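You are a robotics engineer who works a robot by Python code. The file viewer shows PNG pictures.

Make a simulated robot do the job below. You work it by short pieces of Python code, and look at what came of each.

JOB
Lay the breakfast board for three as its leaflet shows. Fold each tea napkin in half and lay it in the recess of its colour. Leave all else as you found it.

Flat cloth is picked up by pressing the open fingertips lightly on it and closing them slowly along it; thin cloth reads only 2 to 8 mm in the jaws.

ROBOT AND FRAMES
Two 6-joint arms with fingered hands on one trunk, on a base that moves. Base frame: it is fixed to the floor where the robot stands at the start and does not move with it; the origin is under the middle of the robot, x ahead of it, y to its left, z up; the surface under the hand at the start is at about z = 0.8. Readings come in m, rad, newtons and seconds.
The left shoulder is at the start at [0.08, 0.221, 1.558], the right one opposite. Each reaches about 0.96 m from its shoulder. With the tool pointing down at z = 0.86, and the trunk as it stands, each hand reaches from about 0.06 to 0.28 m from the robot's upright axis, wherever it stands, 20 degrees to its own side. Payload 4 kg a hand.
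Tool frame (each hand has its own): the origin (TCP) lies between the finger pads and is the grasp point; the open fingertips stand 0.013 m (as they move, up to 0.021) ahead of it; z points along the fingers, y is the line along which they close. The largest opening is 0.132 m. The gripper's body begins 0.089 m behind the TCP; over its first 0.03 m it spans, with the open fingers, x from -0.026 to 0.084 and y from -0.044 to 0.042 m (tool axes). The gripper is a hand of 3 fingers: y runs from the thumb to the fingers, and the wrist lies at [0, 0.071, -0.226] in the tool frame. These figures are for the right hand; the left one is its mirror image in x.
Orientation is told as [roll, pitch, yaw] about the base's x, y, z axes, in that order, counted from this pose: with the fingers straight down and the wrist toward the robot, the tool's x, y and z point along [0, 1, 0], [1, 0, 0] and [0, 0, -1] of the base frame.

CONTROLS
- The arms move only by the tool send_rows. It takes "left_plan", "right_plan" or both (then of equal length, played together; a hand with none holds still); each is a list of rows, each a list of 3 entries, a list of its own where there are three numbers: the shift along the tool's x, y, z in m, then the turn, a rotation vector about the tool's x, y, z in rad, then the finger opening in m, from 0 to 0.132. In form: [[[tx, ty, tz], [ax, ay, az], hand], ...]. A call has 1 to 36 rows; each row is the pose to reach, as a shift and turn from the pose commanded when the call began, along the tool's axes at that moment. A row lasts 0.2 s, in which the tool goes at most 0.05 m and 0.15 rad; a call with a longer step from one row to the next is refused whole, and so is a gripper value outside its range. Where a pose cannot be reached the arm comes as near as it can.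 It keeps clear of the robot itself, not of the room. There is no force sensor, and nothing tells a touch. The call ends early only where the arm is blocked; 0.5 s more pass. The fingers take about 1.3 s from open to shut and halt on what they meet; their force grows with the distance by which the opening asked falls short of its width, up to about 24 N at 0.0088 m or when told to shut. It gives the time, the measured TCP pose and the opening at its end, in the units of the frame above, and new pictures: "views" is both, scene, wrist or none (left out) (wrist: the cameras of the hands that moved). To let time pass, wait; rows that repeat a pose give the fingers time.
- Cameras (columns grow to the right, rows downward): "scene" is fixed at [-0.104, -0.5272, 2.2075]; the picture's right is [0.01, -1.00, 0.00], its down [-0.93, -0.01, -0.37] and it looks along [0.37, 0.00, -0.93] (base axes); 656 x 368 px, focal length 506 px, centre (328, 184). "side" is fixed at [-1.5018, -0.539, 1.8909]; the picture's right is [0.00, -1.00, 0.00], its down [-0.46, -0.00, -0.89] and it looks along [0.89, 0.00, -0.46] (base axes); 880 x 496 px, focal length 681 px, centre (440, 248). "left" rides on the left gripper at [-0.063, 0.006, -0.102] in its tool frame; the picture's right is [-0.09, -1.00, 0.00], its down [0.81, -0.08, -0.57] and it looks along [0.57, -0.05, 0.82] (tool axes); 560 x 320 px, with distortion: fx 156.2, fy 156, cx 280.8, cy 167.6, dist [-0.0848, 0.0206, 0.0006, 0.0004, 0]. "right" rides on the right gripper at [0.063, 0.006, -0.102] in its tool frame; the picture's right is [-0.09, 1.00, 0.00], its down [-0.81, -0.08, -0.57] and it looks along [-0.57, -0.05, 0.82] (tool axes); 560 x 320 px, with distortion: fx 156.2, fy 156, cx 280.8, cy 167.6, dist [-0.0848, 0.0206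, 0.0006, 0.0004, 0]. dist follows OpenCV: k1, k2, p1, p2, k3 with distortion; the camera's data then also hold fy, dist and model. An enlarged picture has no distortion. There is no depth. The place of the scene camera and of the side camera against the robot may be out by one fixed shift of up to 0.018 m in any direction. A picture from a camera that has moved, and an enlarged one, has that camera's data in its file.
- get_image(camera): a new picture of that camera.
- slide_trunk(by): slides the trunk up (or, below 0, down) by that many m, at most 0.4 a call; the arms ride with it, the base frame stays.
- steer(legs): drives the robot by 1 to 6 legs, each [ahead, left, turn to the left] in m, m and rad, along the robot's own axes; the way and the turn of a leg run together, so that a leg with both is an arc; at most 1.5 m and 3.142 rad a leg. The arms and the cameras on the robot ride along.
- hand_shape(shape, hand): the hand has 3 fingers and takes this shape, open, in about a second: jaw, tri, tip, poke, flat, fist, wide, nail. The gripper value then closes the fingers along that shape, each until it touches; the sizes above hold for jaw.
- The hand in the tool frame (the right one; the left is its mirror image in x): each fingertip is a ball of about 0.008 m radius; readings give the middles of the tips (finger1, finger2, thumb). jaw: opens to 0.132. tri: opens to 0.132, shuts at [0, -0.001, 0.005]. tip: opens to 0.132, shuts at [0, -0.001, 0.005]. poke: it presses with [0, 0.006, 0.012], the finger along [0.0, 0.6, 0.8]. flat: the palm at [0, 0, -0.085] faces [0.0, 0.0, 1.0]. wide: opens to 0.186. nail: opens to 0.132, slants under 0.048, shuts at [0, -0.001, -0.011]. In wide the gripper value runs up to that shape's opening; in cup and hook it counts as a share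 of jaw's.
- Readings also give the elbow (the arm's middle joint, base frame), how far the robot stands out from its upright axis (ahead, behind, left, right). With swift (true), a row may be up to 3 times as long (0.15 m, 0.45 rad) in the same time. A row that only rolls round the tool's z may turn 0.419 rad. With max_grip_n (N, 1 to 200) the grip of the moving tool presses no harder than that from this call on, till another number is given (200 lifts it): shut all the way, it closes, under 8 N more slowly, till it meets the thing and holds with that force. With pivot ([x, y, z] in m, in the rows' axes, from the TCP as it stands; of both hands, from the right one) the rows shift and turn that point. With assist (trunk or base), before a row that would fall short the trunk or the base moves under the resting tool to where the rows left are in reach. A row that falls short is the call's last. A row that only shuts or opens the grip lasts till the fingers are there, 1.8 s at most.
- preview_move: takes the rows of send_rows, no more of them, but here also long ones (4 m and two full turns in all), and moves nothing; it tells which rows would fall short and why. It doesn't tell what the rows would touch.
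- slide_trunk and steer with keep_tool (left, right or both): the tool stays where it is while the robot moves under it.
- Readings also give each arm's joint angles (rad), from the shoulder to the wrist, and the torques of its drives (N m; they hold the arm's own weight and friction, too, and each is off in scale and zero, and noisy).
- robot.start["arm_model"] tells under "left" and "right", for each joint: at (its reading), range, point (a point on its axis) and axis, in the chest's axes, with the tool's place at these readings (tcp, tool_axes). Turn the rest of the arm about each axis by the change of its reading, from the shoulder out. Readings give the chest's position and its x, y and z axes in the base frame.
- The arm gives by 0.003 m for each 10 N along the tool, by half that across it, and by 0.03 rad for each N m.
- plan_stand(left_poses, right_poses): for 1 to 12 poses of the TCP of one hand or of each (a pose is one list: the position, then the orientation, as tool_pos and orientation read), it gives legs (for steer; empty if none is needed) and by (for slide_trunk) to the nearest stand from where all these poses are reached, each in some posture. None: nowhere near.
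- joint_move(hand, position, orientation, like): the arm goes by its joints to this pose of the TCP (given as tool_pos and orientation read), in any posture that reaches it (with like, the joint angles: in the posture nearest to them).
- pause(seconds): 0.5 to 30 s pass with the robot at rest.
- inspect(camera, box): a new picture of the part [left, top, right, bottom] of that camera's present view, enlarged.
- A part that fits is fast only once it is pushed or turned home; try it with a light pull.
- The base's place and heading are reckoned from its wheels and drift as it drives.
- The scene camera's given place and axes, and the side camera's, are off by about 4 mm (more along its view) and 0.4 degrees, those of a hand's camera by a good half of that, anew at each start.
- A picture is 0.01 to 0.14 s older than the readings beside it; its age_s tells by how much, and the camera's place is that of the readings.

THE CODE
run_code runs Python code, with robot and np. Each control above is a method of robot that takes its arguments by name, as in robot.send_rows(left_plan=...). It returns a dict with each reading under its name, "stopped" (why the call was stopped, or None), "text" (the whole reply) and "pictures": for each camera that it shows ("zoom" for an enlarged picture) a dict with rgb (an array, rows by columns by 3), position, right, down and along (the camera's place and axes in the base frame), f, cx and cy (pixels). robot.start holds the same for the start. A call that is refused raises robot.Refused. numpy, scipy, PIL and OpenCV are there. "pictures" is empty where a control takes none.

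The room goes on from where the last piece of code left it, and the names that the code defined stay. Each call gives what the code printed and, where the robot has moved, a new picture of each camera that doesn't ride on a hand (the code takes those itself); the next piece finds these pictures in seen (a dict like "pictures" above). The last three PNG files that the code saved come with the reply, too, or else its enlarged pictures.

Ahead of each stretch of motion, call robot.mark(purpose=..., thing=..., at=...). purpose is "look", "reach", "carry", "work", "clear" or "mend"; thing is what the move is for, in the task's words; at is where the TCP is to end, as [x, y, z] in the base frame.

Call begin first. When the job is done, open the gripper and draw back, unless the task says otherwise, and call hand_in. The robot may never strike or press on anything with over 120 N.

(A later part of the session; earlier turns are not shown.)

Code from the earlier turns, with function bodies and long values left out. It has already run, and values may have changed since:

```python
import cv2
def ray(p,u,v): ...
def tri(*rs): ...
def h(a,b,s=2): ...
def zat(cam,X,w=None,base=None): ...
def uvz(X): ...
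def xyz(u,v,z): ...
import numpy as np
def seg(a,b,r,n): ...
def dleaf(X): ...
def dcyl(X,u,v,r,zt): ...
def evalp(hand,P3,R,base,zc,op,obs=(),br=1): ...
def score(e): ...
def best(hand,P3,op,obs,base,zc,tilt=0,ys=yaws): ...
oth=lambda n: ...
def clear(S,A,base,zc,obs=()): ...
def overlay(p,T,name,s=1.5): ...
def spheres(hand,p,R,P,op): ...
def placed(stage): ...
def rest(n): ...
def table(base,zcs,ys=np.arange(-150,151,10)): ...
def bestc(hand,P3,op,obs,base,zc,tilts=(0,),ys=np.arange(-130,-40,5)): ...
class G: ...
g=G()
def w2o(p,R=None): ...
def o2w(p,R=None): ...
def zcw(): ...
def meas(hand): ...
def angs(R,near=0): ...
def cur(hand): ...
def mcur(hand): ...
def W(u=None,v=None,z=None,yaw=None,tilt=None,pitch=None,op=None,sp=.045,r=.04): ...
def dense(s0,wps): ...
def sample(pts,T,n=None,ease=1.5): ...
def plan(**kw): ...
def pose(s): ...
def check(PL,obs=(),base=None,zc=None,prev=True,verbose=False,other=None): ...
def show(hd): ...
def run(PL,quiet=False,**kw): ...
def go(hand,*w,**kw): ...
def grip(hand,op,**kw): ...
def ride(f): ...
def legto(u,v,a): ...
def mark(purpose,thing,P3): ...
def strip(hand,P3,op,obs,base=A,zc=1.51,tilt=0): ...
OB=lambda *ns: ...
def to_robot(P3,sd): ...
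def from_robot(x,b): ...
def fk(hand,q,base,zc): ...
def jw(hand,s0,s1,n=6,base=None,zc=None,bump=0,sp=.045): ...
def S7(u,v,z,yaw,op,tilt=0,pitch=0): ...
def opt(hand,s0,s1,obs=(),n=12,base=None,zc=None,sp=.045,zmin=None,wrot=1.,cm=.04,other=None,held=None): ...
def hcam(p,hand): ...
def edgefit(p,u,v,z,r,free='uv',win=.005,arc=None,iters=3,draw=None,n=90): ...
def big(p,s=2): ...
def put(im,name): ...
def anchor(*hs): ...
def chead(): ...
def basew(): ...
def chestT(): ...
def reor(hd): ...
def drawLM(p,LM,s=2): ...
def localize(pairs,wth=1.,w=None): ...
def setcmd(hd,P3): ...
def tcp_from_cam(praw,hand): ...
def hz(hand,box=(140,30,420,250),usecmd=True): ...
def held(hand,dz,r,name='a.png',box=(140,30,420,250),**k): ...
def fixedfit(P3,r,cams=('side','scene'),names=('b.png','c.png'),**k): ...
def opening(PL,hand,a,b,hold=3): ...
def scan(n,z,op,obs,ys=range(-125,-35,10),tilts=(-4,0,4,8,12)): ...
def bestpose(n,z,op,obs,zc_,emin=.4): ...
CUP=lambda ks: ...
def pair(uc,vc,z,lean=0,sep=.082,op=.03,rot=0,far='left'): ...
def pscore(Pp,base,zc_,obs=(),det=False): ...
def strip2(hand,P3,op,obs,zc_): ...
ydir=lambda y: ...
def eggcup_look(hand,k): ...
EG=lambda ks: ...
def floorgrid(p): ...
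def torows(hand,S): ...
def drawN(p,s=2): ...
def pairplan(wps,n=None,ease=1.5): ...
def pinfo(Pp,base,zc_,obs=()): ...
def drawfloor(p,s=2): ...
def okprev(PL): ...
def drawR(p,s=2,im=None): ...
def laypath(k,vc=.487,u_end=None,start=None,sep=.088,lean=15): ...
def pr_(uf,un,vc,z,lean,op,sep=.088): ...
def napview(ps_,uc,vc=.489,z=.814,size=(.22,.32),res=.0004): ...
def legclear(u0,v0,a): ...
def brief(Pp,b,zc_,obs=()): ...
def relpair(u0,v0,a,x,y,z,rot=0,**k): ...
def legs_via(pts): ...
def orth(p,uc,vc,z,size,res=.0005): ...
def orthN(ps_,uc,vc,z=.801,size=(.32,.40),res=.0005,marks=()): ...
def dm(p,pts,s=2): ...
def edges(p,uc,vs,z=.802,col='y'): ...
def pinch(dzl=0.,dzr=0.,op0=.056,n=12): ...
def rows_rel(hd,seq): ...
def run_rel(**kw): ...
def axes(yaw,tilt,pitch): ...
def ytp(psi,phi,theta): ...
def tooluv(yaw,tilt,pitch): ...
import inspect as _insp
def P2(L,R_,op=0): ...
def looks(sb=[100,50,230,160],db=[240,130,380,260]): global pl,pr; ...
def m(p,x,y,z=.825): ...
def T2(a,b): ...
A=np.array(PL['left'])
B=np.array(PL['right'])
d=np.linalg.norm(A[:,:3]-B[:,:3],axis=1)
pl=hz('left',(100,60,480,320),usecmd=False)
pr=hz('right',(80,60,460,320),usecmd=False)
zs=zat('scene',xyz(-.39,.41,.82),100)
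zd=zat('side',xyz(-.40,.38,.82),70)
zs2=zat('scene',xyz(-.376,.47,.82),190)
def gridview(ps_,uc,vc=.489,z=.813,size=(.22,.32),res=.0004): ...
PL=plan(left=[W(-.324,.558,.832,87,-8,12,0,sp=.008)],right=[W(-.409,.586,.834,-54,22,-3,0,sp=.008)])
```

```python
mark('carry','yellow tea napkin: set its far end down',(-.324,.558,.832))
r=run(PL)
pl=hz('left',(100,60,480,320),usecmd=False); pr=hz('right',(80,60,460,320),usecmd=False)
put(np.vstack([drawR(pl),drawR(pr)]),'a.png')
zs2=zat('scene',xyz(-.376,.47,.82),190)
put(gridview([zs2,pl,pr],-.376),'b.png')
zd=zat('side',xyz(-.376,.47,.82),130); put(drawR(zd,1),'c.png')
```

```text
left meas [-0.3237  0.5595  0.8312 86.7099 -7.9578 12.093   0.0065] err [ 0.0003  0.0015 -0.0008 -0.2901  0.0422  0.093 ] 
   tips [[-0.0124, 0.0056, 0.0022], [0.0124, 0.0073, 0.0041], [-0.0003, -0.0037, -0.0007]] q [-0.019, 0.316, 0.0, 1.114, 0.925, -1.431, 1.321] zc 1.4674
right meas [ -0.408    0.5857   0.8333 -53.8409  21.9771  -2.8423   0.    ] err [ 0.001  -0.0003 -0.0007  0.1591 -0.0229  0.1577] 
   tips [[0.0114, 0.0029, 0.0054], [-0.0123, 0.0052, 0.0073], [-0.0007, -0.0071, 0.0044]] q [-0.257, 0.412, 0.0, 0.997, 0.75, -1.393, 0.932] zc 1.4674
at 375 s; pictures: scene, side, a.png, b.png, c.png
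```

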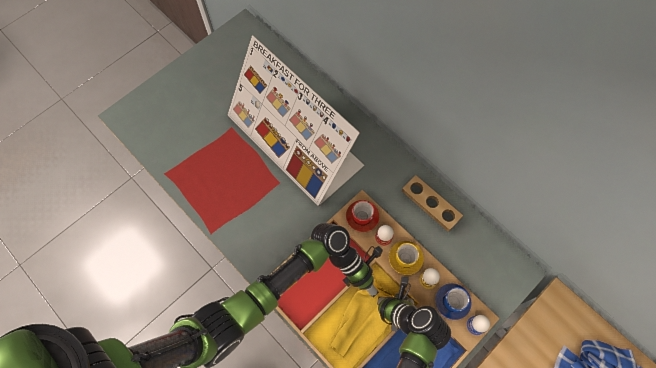

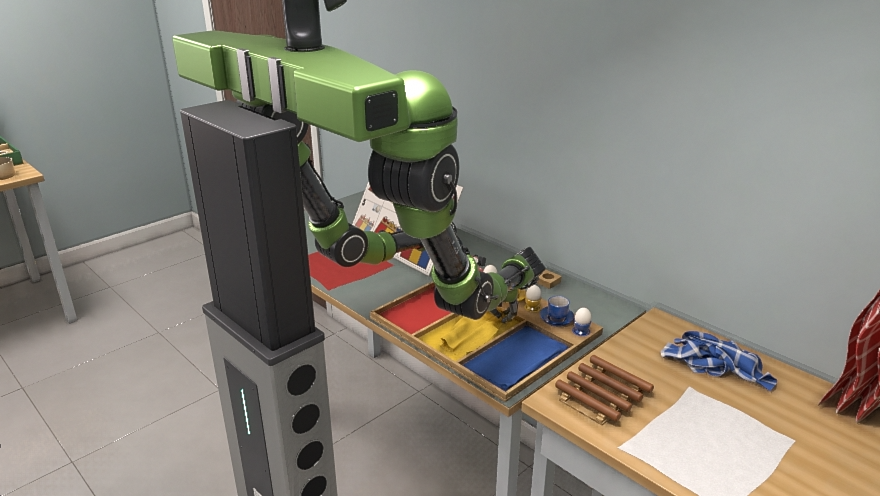

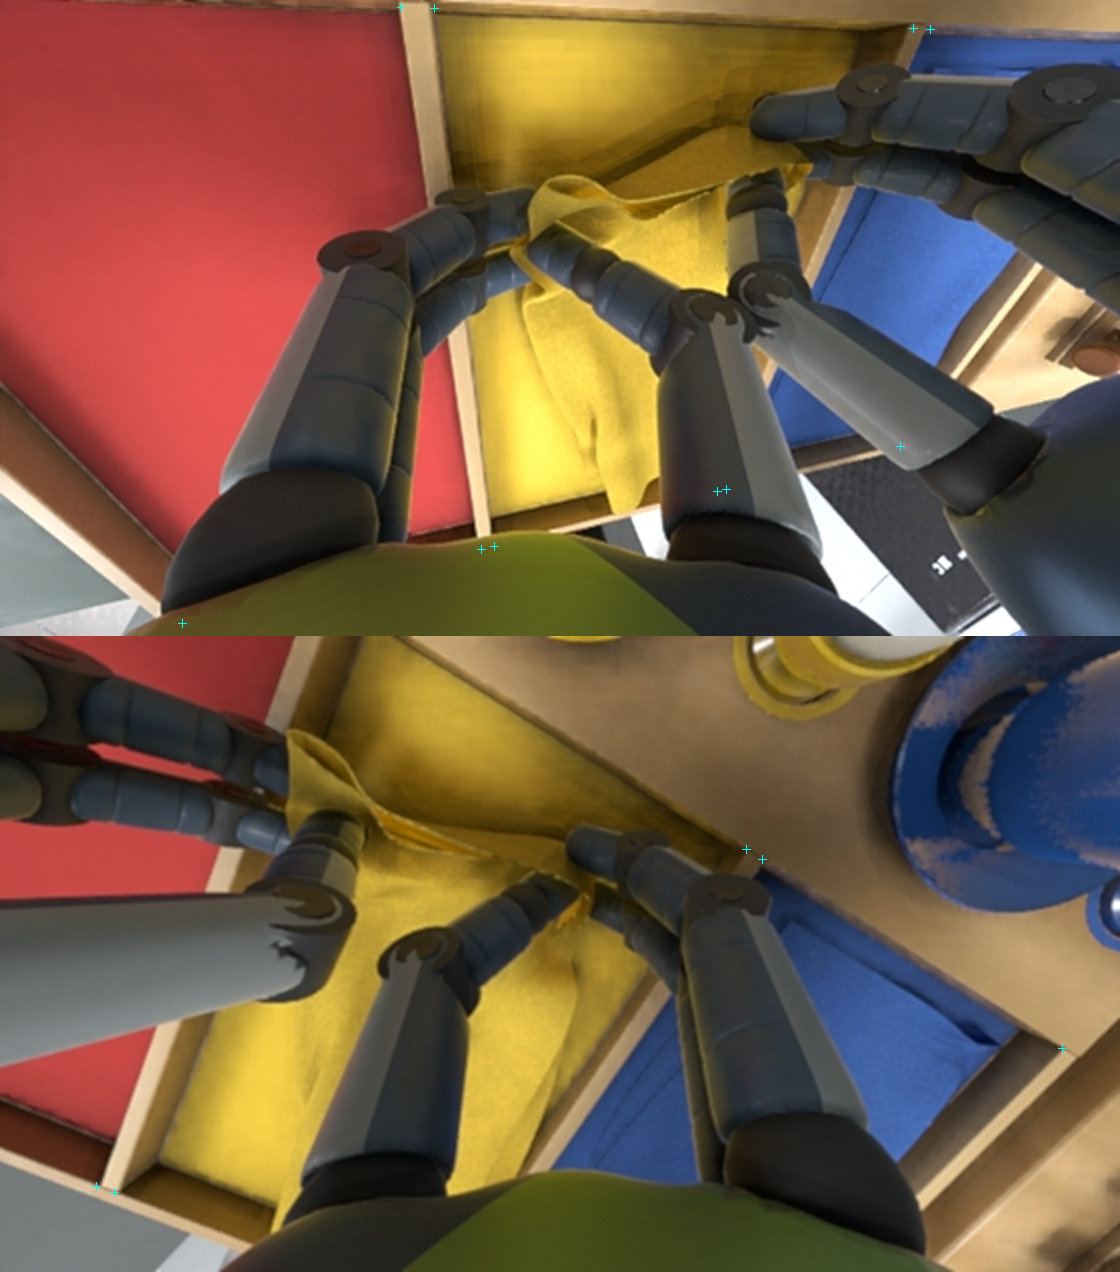

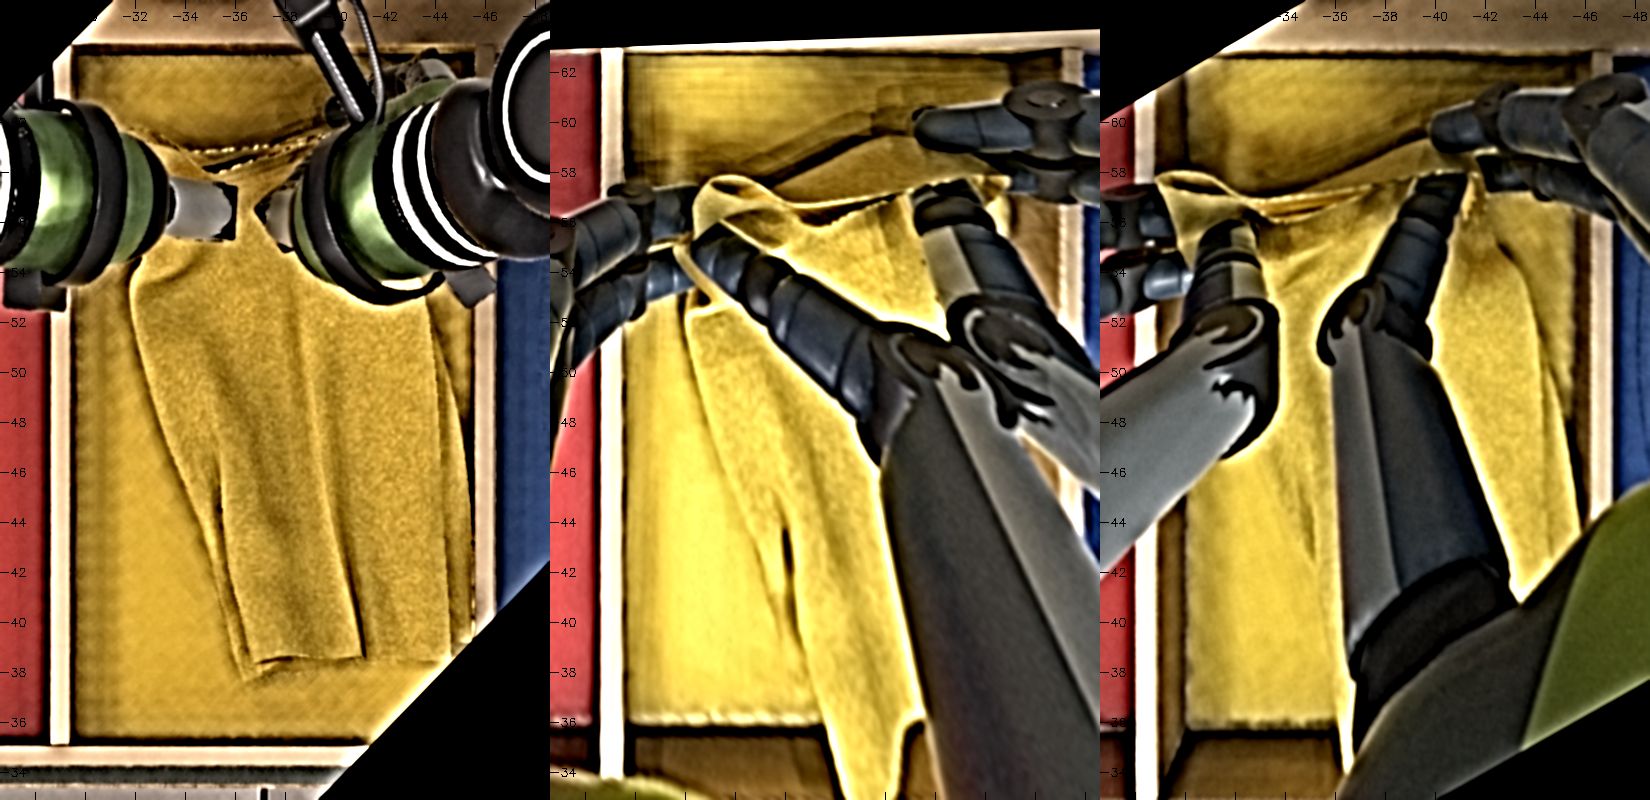

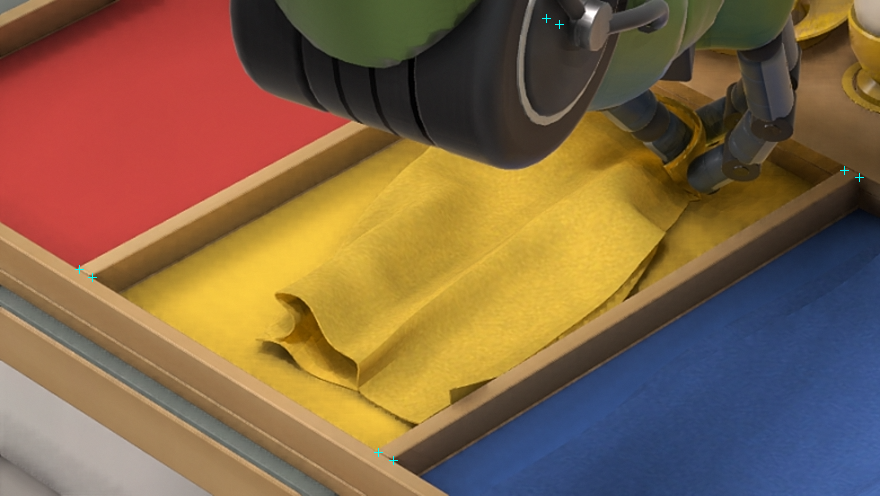

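```python
anchor()
PL=plan(left=[W(-.321,.560,.838,87,-8,12,.016,sp=.003,r=.003),W(-.317,.563,.848,87,-8,12,.03,sp=.005,r=.005),W(-.314,.563,.875,88,-8,10,.042,sp=.014,r=.01),W(-.318,.535,.925,90,-8,6,.048,sp=.025)],
        right=[W(-.413,.589,.837,-54,22,-3,.016,sp=.003,r=.003),W(-.420,.594,.846,-54,22,-3,.03,sp=.005,r=.005),W(-.428,.597,.872,-54,22,-3,.042,sp=.014,r=.01),W(-.455,.565,.935,-54,22,-3,.048,sp=.025)])
ok=okprev(PL); print(np.array(PL['left']).round(3)); print(np.array(PL['right']).round(3))
```

```text
left 11 rows {'wall': (335, 6), 'leaf': (190, 1), 'table': (66, 1), 'col': (110, 11), 'obj': (54, 1)} jm [1.81 1.36 0.99 1.94 0.43 1.34] |q6|min 1.43 dq 0.12
right 11 rows {'wall': (338, 7), 'leaf': (322, 1), 'table': (75, 1), 'col': (119, 11), 'obj': (39, 7)} jm [1.61 1.44 0.97 2.12 0.29 1.88] |q6|min 1.40 dq 0.12
arm-arm 20 mm row 1
preview: every row is in reach
[[-0.323  0.56   0.832 87.    -8.    12.     0.002]
 [-0.322  0.56   0.834 87.    -8.    12.     0.007]
 [-0.321  0.56   0.837 87.    -8.    12.     0.013]
 [-0.32   0.561  0.84  87.    -8.    12.     0.019]
 [-0.318  0.562  0.845 87.003 -8.    11.995  0.025]
 [-0.316  0.563  0.853 87.18  -8.    11.641  0.032]
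 [-0.315  0.563  0.865 87.639 -8.    10.722  0.038]
 [-0.315  0.559  0.881 88.254 -8.     9.491  0.043]
 [-0.316  0.549  0.901 89.03  -8.     7.94   0.045]
 [-0.317  0.539  0.919 89.741 -8.     6.517  0.047]
 [-0.318  0.535  0.925 90.    -8.     6.     0.048]]
[[ -0.409   0.586   0.834 -54.     22.     -3.      0.002]
 [ -0.411   0.587   0.835 -54.     22.     -3.      0.008]
 [ -0.413   0.589   0.837 -54.     22.     -3.      0.015]
 [ -0.416   0.591   0.84  -54.     22.     -3.      0.021]
 [ -0.419   0.593   0.845 -54.     22.     -3.      0.027]
 [ -0.423   0.595   0.855 -54.     22.     -3.      0.034]
 [ -0.427   0.596   0.869 -54.     22.     -3.      0.04 ]
 [ -0.435   0.588   0.889 -54.     22.     -3.      0.044]
 [ -0.444   0.578   0.909 -54.     22.     -3.      0.046]
 [ -0.452   0.568   0.928 -54.     22.     -3.      0.047]
 [ -0.455   0.565   0.935 -54.     22.     -3.      0.048]]
at 375 s; pictures: scene, side
```

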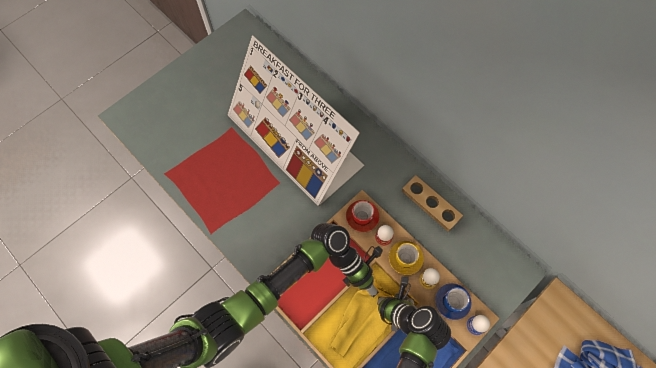

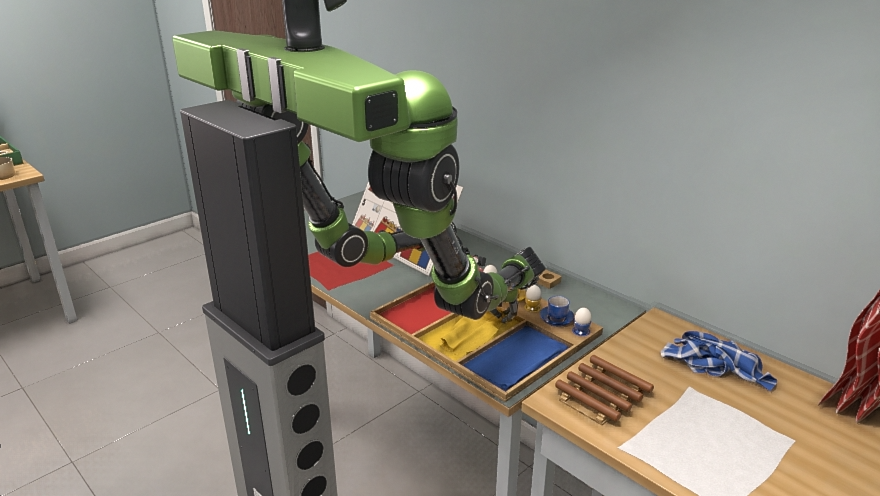

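```python
mark('clear','yellow tea napkin',(-.316,.563,.853))
PLa={k:np.array(v)[:6] for k,v in PL.items()}
r=run(PLa)
pl=hz('left',(100,60,480,320),usecmd=False); pr=hz('right',(80,60,460,320),usecmd=False)
put(np.vstack([drawR(pl),drawR(pr)]),'a.png')
zd=zat('side',xyz(-.376,.53,.82),110); put(drawR(zd,1),'c.png')
```

```text
left meas [-0.314   0.5625  0.8533 87.0801 -7.976  11.4569  0.0317] err [ 0.0024 -0.0005  0.0005 -0.0994  0.024  -0.1841] 
   tips [[-0.0125, 0.0239, 0.005], [0.0122, 0.0238, 0.0053], [-0.0002, -0.0249, 0.0046]] q [-0.003, 0.305, 0.0, 1.194, 0.909, -1.478, 1.374] zc 1.4674
right meas [ -0.425    0.5981   0.8558 -54.0303  21.8605  -2.9635   0.0329] err [-0.0022  0.003   0.0006 -0.0303 -0.1395  0.0365] 
   tips [[0.0115, 0.0249, 0.0045], [-0.0118, 0.0255, 0.0049], [0.0002, -0.0259, 0.0037]] q [-0.22, 0.415, 0.0, 1.059, 0.742, -1.461, 0.955] zc 1.4674
at 377 s; pictures: scene, side, a.png, c.png
```

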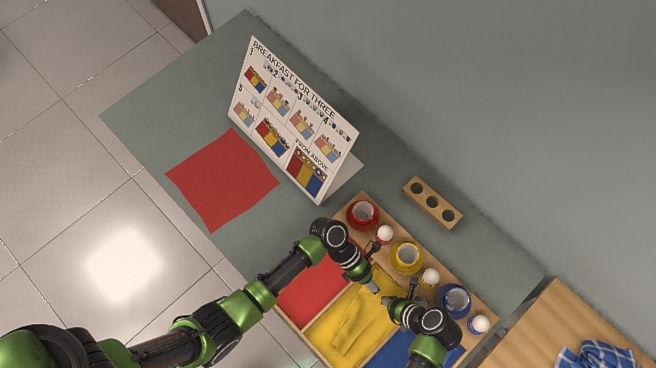

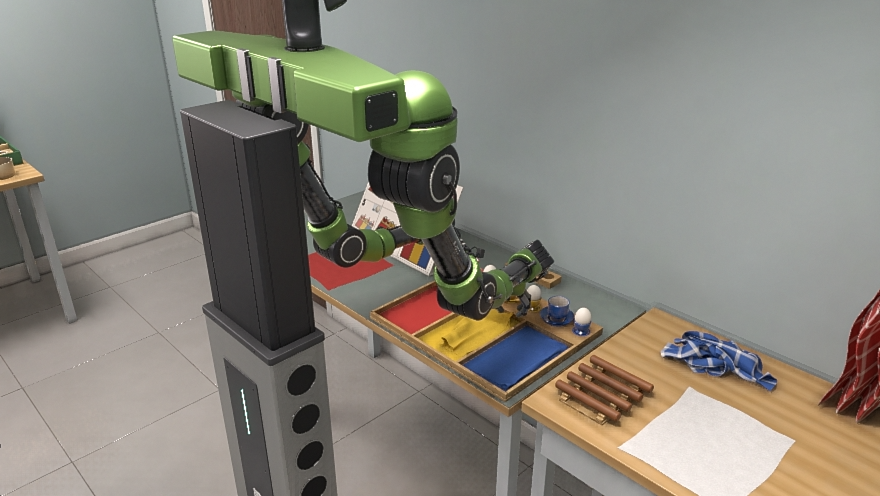

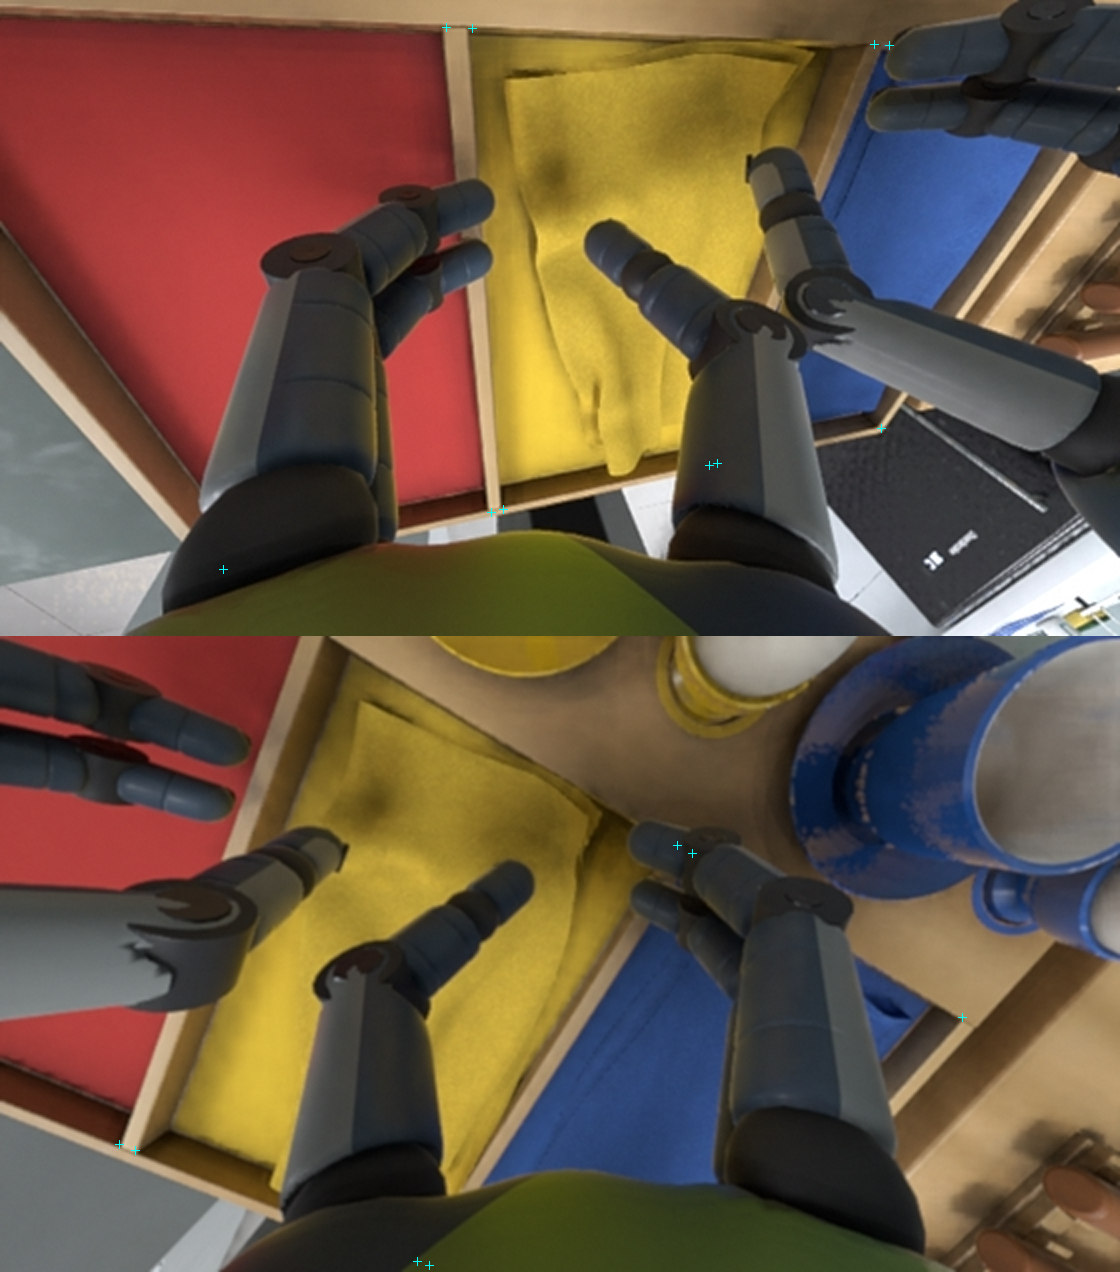

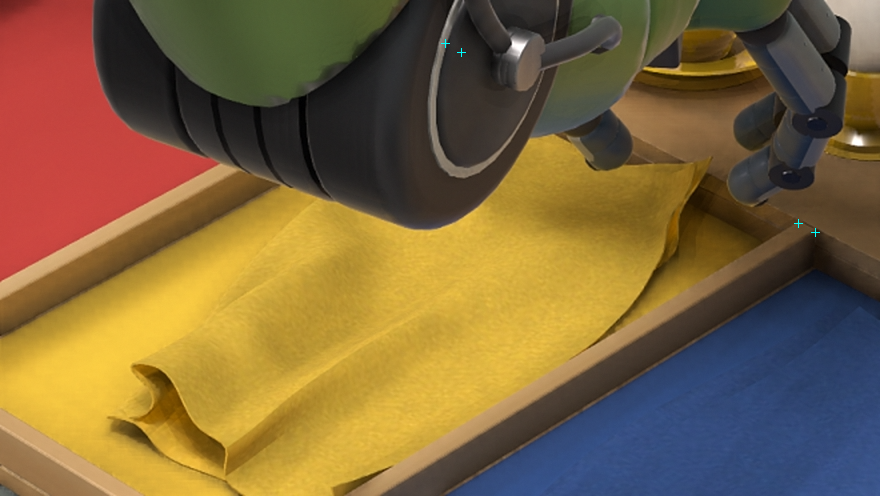

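```python
zs=zat('scene',xyz(-.39,.43,.82),100); put(big(zs,2),'a.png')
zd=zat('side',xyz(-.39,.41,.82),80); put(big(zd,1),'b.png')
zs2=zat('scene',xyz(-.376,.47,.82),190)
put(gridview([zs2,pl,pr],-.376),'c.png')
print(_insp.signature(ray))
```

```text
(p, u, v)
at 377 s; pictures: a.png, b.png, c.png
```

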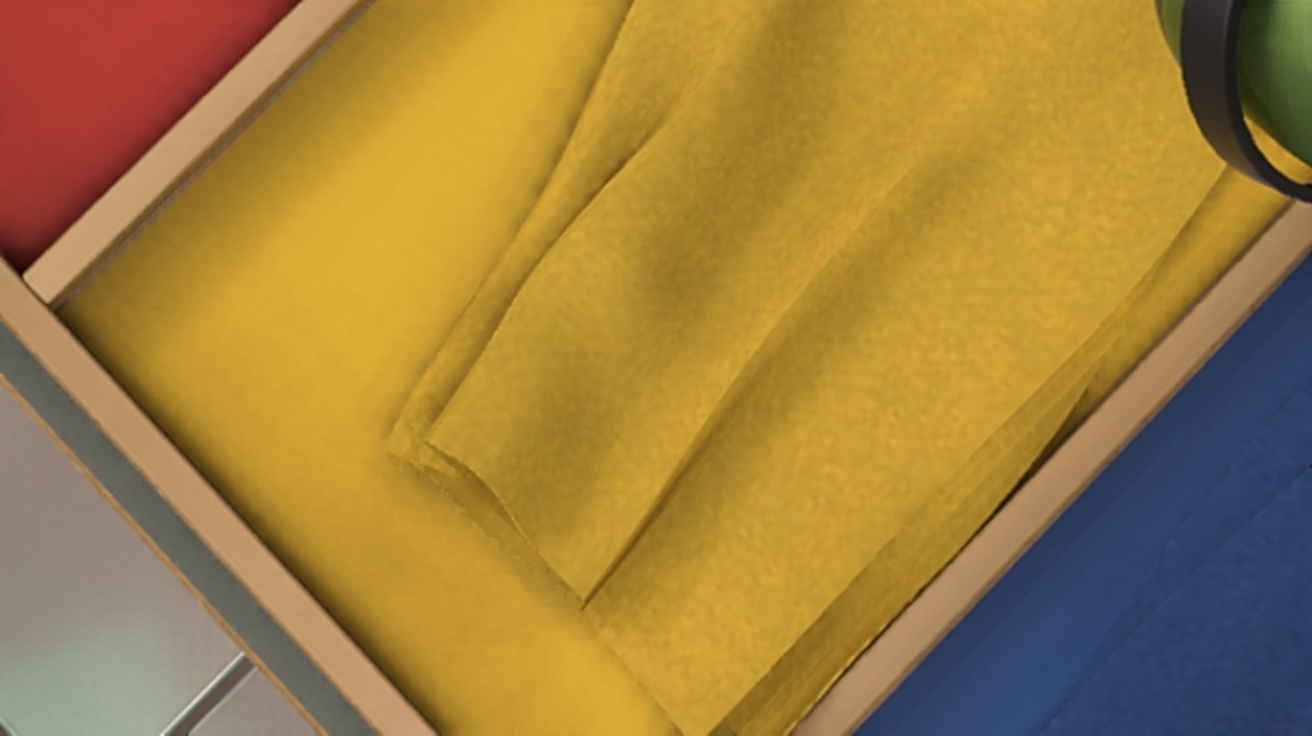

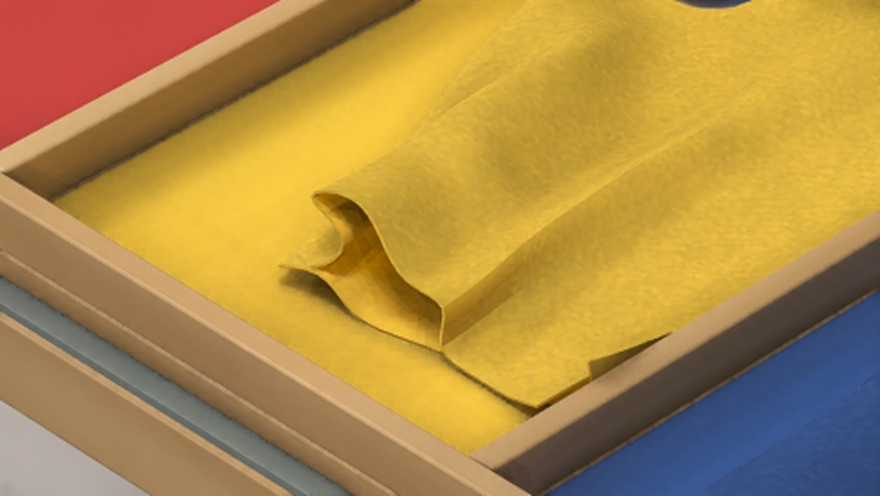

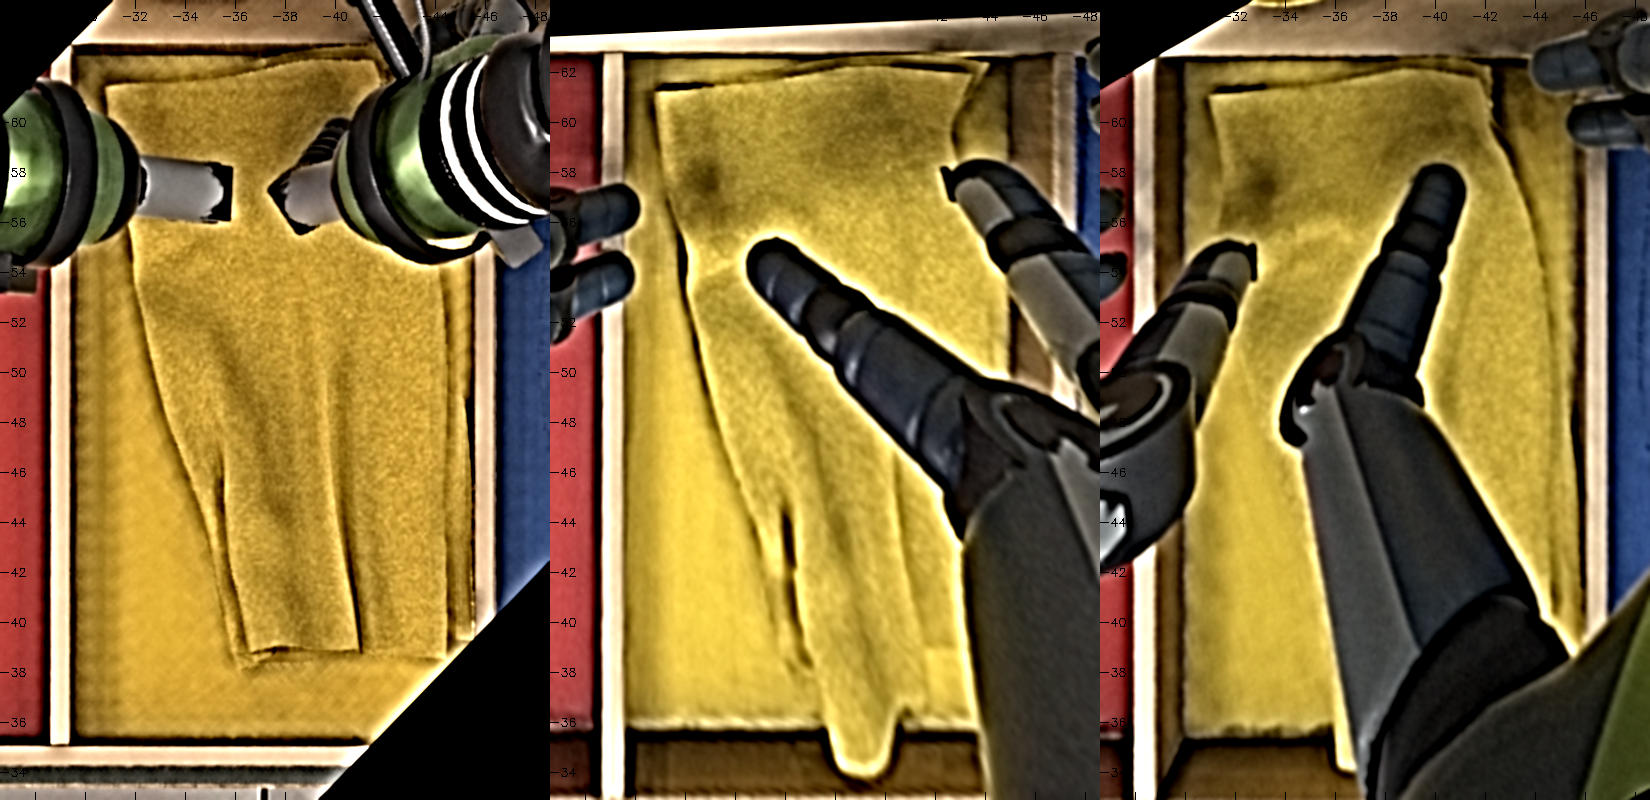

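```python
def t2(a,b):
    o=tri(ray(zs,*h(*a)),ray(zd,*b))
    X=o[0] if isinstance(o,tuple) else o
    return uvz(X).round(4),(o[1] if isinstance(o,tuple) else None)
for nm,a,b in [('apex',(427,443),(313,194)),('spur',(387,455),(278,265)),('foot',(582,610),(442,351)),('step',(588,598),(441,307)),('topcorner',(700,740),(537,407)),('crest',(478,478),(352,198)),('valley',(443,478),(340,250))]:
    print(nm,t2(a,b))
```

```text
apex (array([-0.3675,  0.3865,  0.8374]), [1.427032778262218e-05, 1.4270327782640291e-05])
spur (array([-0.3623,  0.3802,  0.8171]), [0.0003005136820074236, 0.00030051368200745835])
foot (array([-0.4104,  0.388 ,  0.8127]), [7.42130698939613e-05, 7.421306989390103e-05])
step (array([-0.4094,  0.3893,  0.8244]), [0.0006779428352273742, 0.0006779428352275884])
topcorner (array([-0.4436,  0.3871,  0.8142]), [0.0005904445902373735, 0.0005904445902374549])
crest (array([-0.3791,  0.3887,  0.841 ]), [0.00033479125016345226, 0.00033479125016359625])
valley (array([-0.375 ,  0.3861,  0.825 ]), [0.0016302193894342748, 0.001630219389434267])
at 377 s; pictures: none, as the robot has not moved
```

```python
anchor()
def tipW(u,v,z,yaw,pitch,op,tilt=0,off=None,**kw):
    R=tooluv(yaw,tilt,pitch); off=np.array([0,op/2+.008,.005]) if off is None else np.array(off)
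    p=np.array([u,v,z])-R@off
    return W(p[0],p[1],p[2],yaw,tilt,pitch,op,**kw)
PL=plan(left=[W(-.318,.555,.885,89,-7,13,.044,sp=.02,r=.02),tipW(-.325,.44,.875,99,19,.06,sp=.03,r=.03),tipW(-.345,.417,.845,101,20,.06,sp=.014)],
        right=[W(-.432,.593,.885,-54,22,-3,.044,sp=.02,r=.02),W(-.52,.50,.93,-54,24,-8,.05,sp=.03)])
ok=okprev(PL); print(np.array(PL['left'])[-1].round(3))
```

```text
left 10 rows {'wall': (337, 1), 'leaf': (196, 1), 'table': (83, 10), 'col': (46, 10), 'obj': (68, 1)} jm [1.75 1.07 0.89 1.84 0.48 1.25] |q6|min 1.31 dq 0.10
right 10 rows {'wall': (336, 1), 'leaf': (338, 1), 'table': (101, 1), 'col': (80, 10), 'obj': (38, 1)} jm [1.65 1.2  0.79 2.12 0.25 1.94] |q6|min 1.48 dq 0.11
arm-arm 42 mm row 3
preview: every row is in reach
[ -0.378   0.423   0.863 101.      0.     20.      0.06 ]
at 377 s; pictures: scene, side
```

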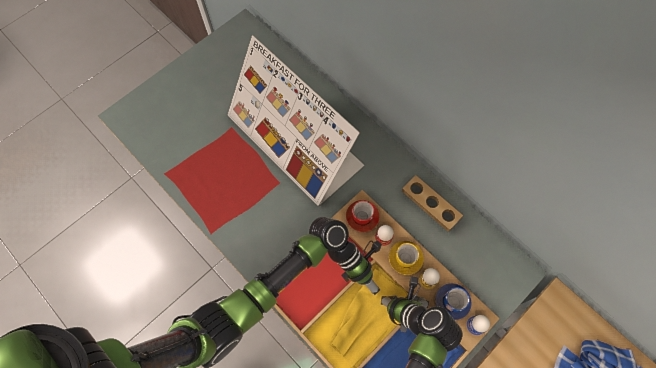

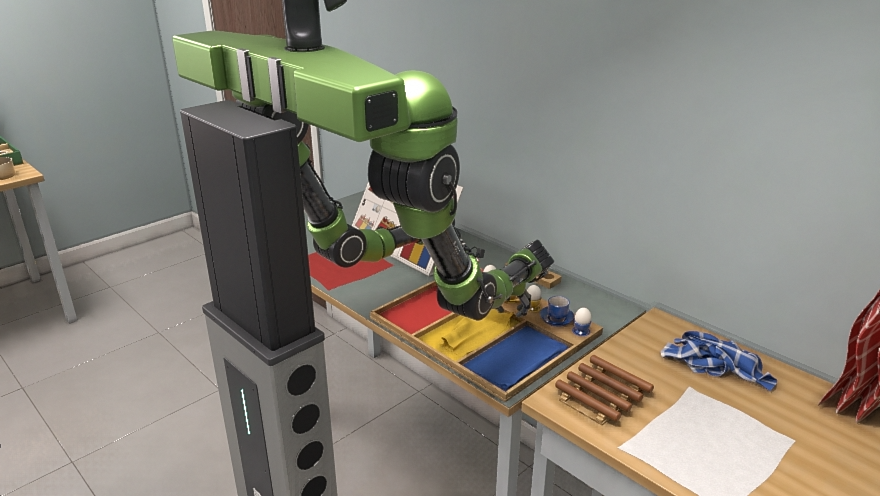

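```python
mark('reach','yellow tea napkin: near end of its fold',(-.378,.423,.863))
r=run(PL)
def tipsw(hd):
    p,R=meas(hd)[:2]; st=g.st
    k=[k for k in st if k.startswith(hd) and 'tip' in k.lower()]
    return k
print(tipsw('left'), [k for k in g.st.keys()])
pl=hz('left',(140,60,440,280),usecmd=False)
put(drawR(pl),'a.png')
zs=zat('scene',xyz(-.37,.43,.82),110); put(big(zs,2),'b.png')
zd=zat('side',xyz(-.38,.42,.83),90); put(big(zd,1),'c.png')
```

```text
left meas [ -0.3794   0.4216   0.863  100.8039   0.2155  19.8818   0.0593] err [-0.001  -0.0018  0.0003 -0.1961  0.2155 -0.1182] 
   tips [[-0.0124, 0.0384, 0.0047], [0.0118, 0.0376, 0.0048], [-0.0001, -0.0392, 0.0041]] q [-0.115, -0.086, 0.0, 1.649, 1.028, -1.309, 1.723] zc 1.4678
right meas [ -0.5205   0.5013   0.9305 -53.9717  23.7007  -7.7003   0.0478] err [-0.0005  0.0013  0.0005  0.0283 -0.2993  0.2997] 
   tips [[0.0119, 0.0319, 0.0054], [-0.0117, 0.0321, 0.006], [-0.0003, -0.0335, 0.0042]] q [-0.079, 0.051, 0.0, 1.773, 0.698, -1.754, 1.059] zc 1.4678
['left_fingertips'] ['stopped', 'text', 'time', 'left_tool_pos', 'left_orientation', 'left_opening', 'left_shape', 'left_fingertips', 'left_joint angles', 'left_joint torques', 'left_elbow', 'right_tool_pos', 'right_orientation', 'right_opening', 'right_shape', 'right_fingertips', 'right_joint angles', 'right_joint torques', 'right_elbow', "left joints allow a turn about the tool's z of", "right joints allow a turn about the tool's z of", 'trunk travel left (down, up)', 'robot x, y, heading', 'stands out', 'chest position', 'chest axes', 'pictures']
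at 379 s; pictures: scene, side, a.png, b.png, c.png
```

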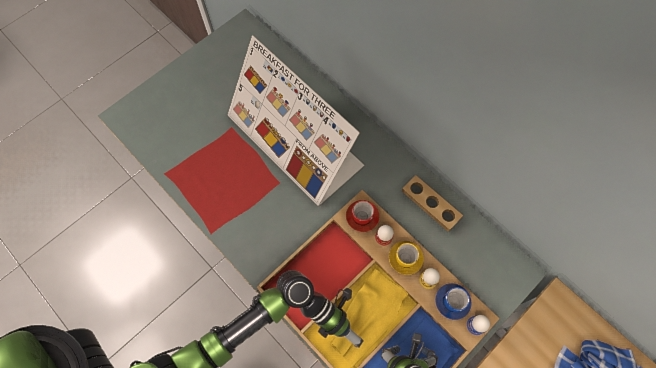

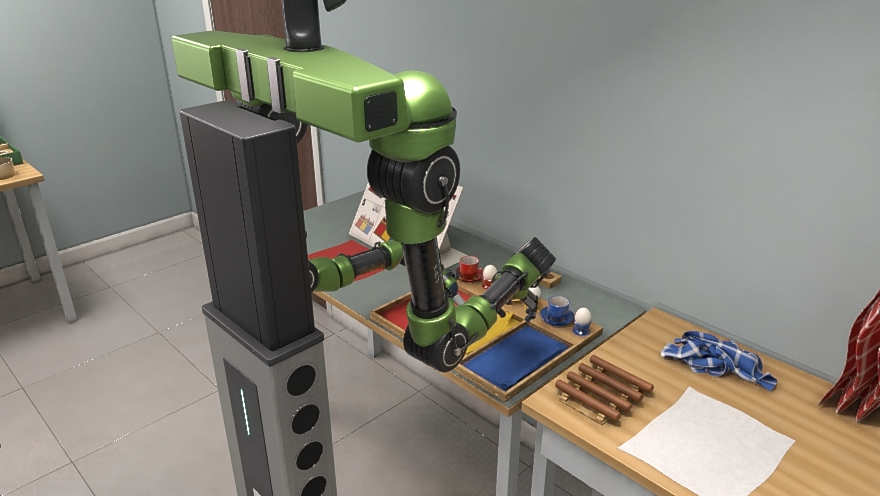

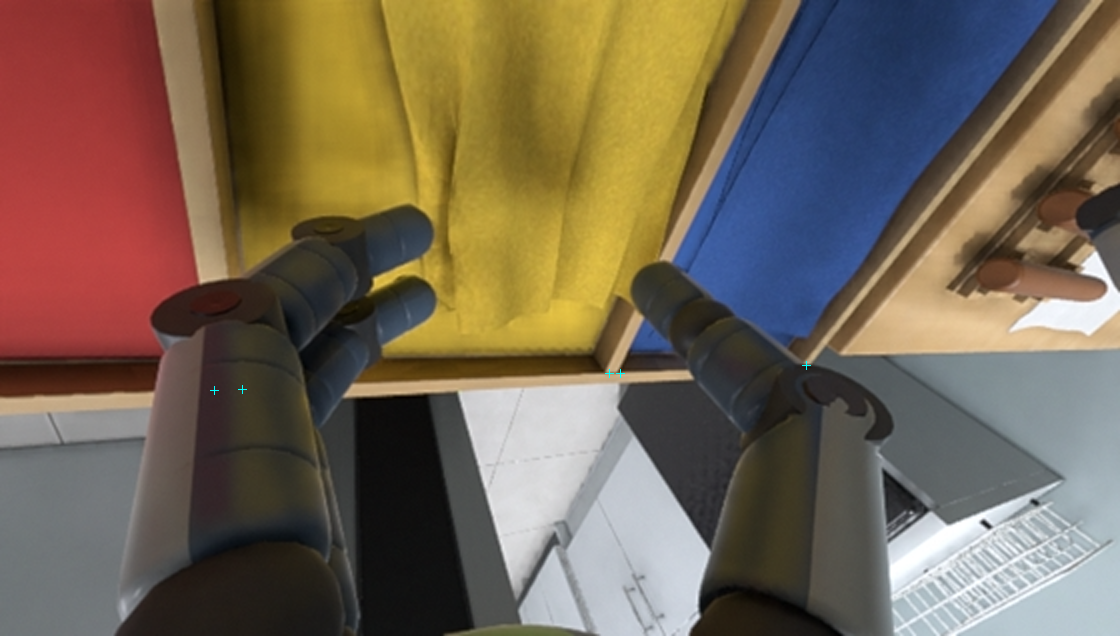

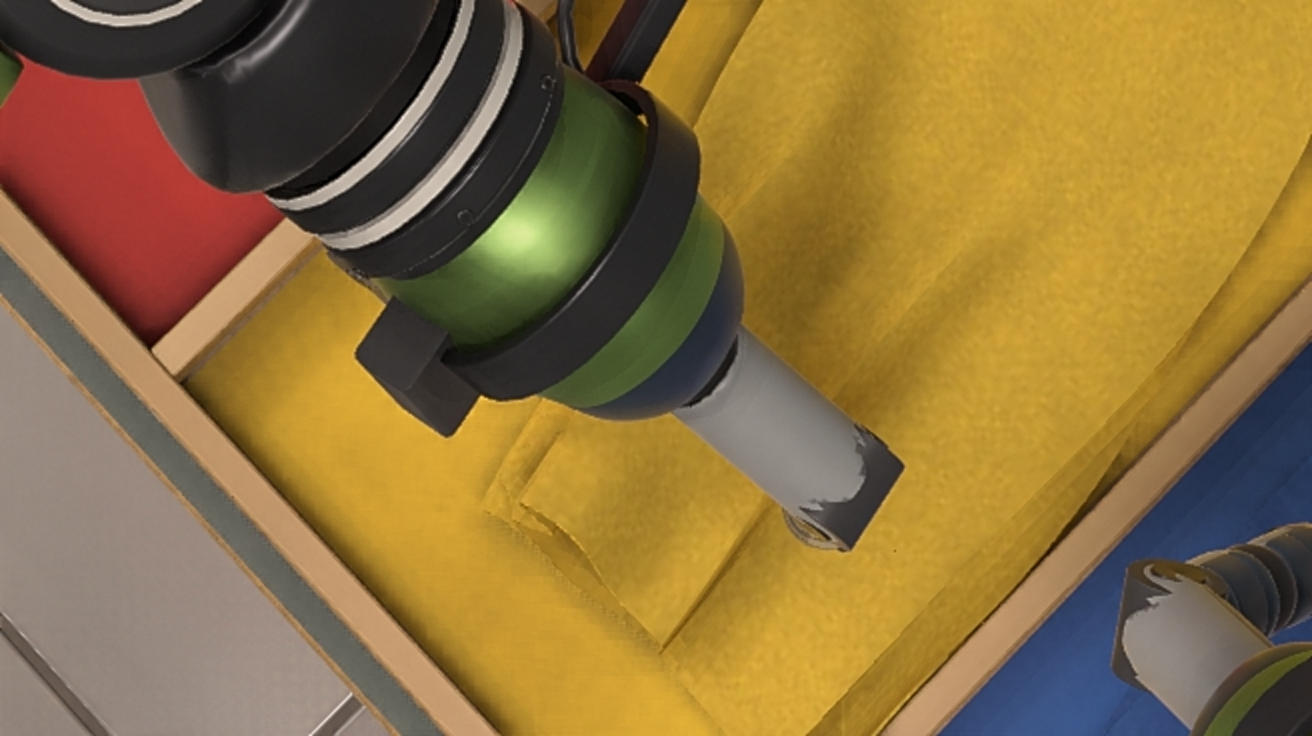

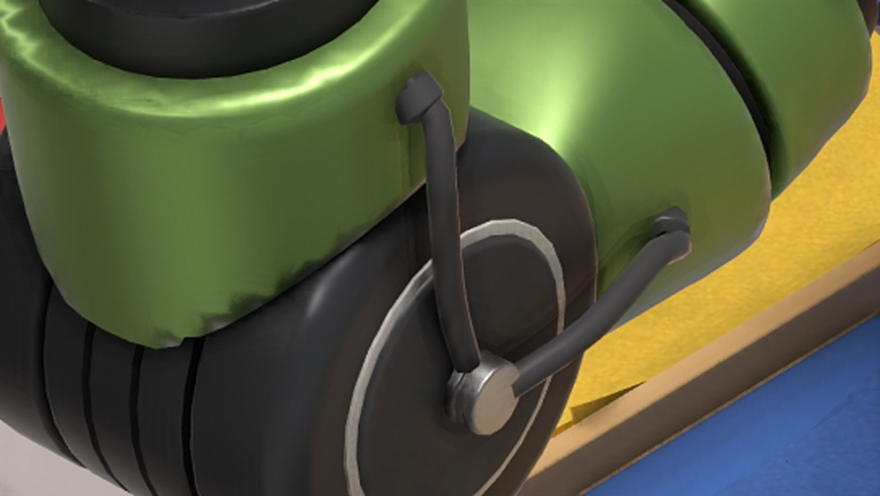

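```python
for q in [(386,30),(403,100),(413,160),(420,205),(424,260),(436,298)]: print(q,m(pl,*q,.816).round(4))
print('apex',[m(pl,*q,z).round(4) for q,z in [((457,140),.826),((450,230),.832),((458,330),.837)]])
def tipsw(hd):
    p,R=meas(hd)[:2]; return np.array([uvz(p+R@np.array(t)) for t in (g.st[hd+'_fingertips'].values() if isinstance(g.st[hd+'_fingertips'],dict) else g.st[hd+'_fingertips'])])
print(tipsw('left').round(4), g.st['left_joint torques'])
pr=hz('right',(60,60,400,280),usecmd=False); put(drawR(pr),'a.png')
```

```text
(386, 30) [-0.3361  0.4722  0.816 ]
(403, 100) [-0.3422  0.4561  0.816 ]
(413, 160) [-0.347   0.4394  0.816 ]
(420, 205) [-0.351   0.4248  0.816 ]
(424, 260) [-0.355   0.4039  0.816 ]
(436, 298) [-0.3619  0.3873  0.816 ]
apex [array([-0.3574,  0.4502,  0.826 ]), array([-0.3585,  0.4238,  0.832 ]), array([-0.3666,  0.3873,  0.837 ])]
[[-0.3357  0.4424  0.8455]
 [-0.341   0.4187  0.8457]
 [-0.4095  0.4439  0.8725]] [-0.55, 8.81, -0.54, 6.74, 0.63, 0.13, -0.06]
at 379 s; pictures: a.png
```

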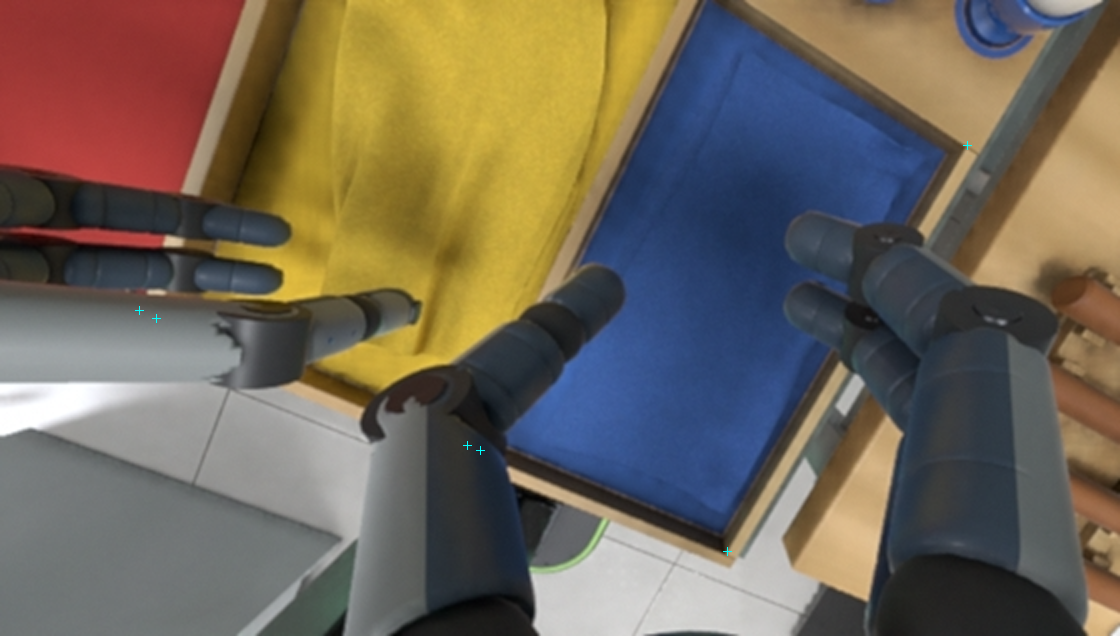

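```python
def tipsw(hd):
    c=mcur(hd); R=tooluv(*c[3:6]); T=g.st[hd+'_fingertips']; T=T.values() if isinstance(T,dict) else T
    return np.array([c[:3]+R@np.array(t) for t in T])
print(tipsw('left').round(4))
anchor('left')
PL=plan(left=[tipW(-.355,.417,.830,101,20,.06,sp=.008,r=.005),tipW(-.3605,.417,.8235,101,20,.06,sp=.004,r=.003),tipW(-.3605,.417,.8195,101,20,.06,sp=.002)])
assert okprev(PL)
mark('work','yellow tea napkin: press on its fold',tuple(np.array(PL['left'])[-1,:3]))
r=run(PL)
print(tipsw('left').round(4), g.st['left_joint torques'])
pl=hz('left',(140,60,440,280),usecmd=False); pr=hz('right',(60,60,400,280),usecmd=False)
put(np.vstack([drawR(pl),drawR(pr)]),'a.png')
zs=zat('scene',xyz(-.37,.43,.82),110); put(big(zs,2),'b.png')
```

```text
[[-0.3432  0.4273  0.8455]
 [-0.3485  0.4037  0.8457]
 [-0.417   0.429   0.8725]]
left 8 rows {'wall': (470, 6), 'leaf': (312, 1), 'table': (58, 8), 'col': (45, 1), 'obj': (166, 8)} jm [1.71 1.06 0.91 1.82 0.71 1.27] |q6|min 1.23 dq 0.02
arm-arm 76 mm row 6
preview: every row is in reach
left meas [ -0.3928   0.4244   0.8368 100.8039   0.2155  19.8818   0.0593] err [ 0.0011  0.0009 -0.0004 -0.1961  0.2155 -0.1182] 
   tips [[-0.0124, 0.0384, 0.0047], [0.0118, 0.0376, 0.0048], [-0.0001, -0.0392, 0.0041]] q [-0.157, -0.063, 0.0, 1.555, 1.042, -1.237, 1.679] zc 1.4678
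[[-0.3566  0.4301  0.8193]
 [-0.3619  0.4064  0.8195]
 [-0.4304  0.4317  0.8463]] [0.39, 8.29, -0.64, 6.7, 0.75, 0.11, -0.1]
at 381 s; pictures: scene, side, a.png, b.png
```

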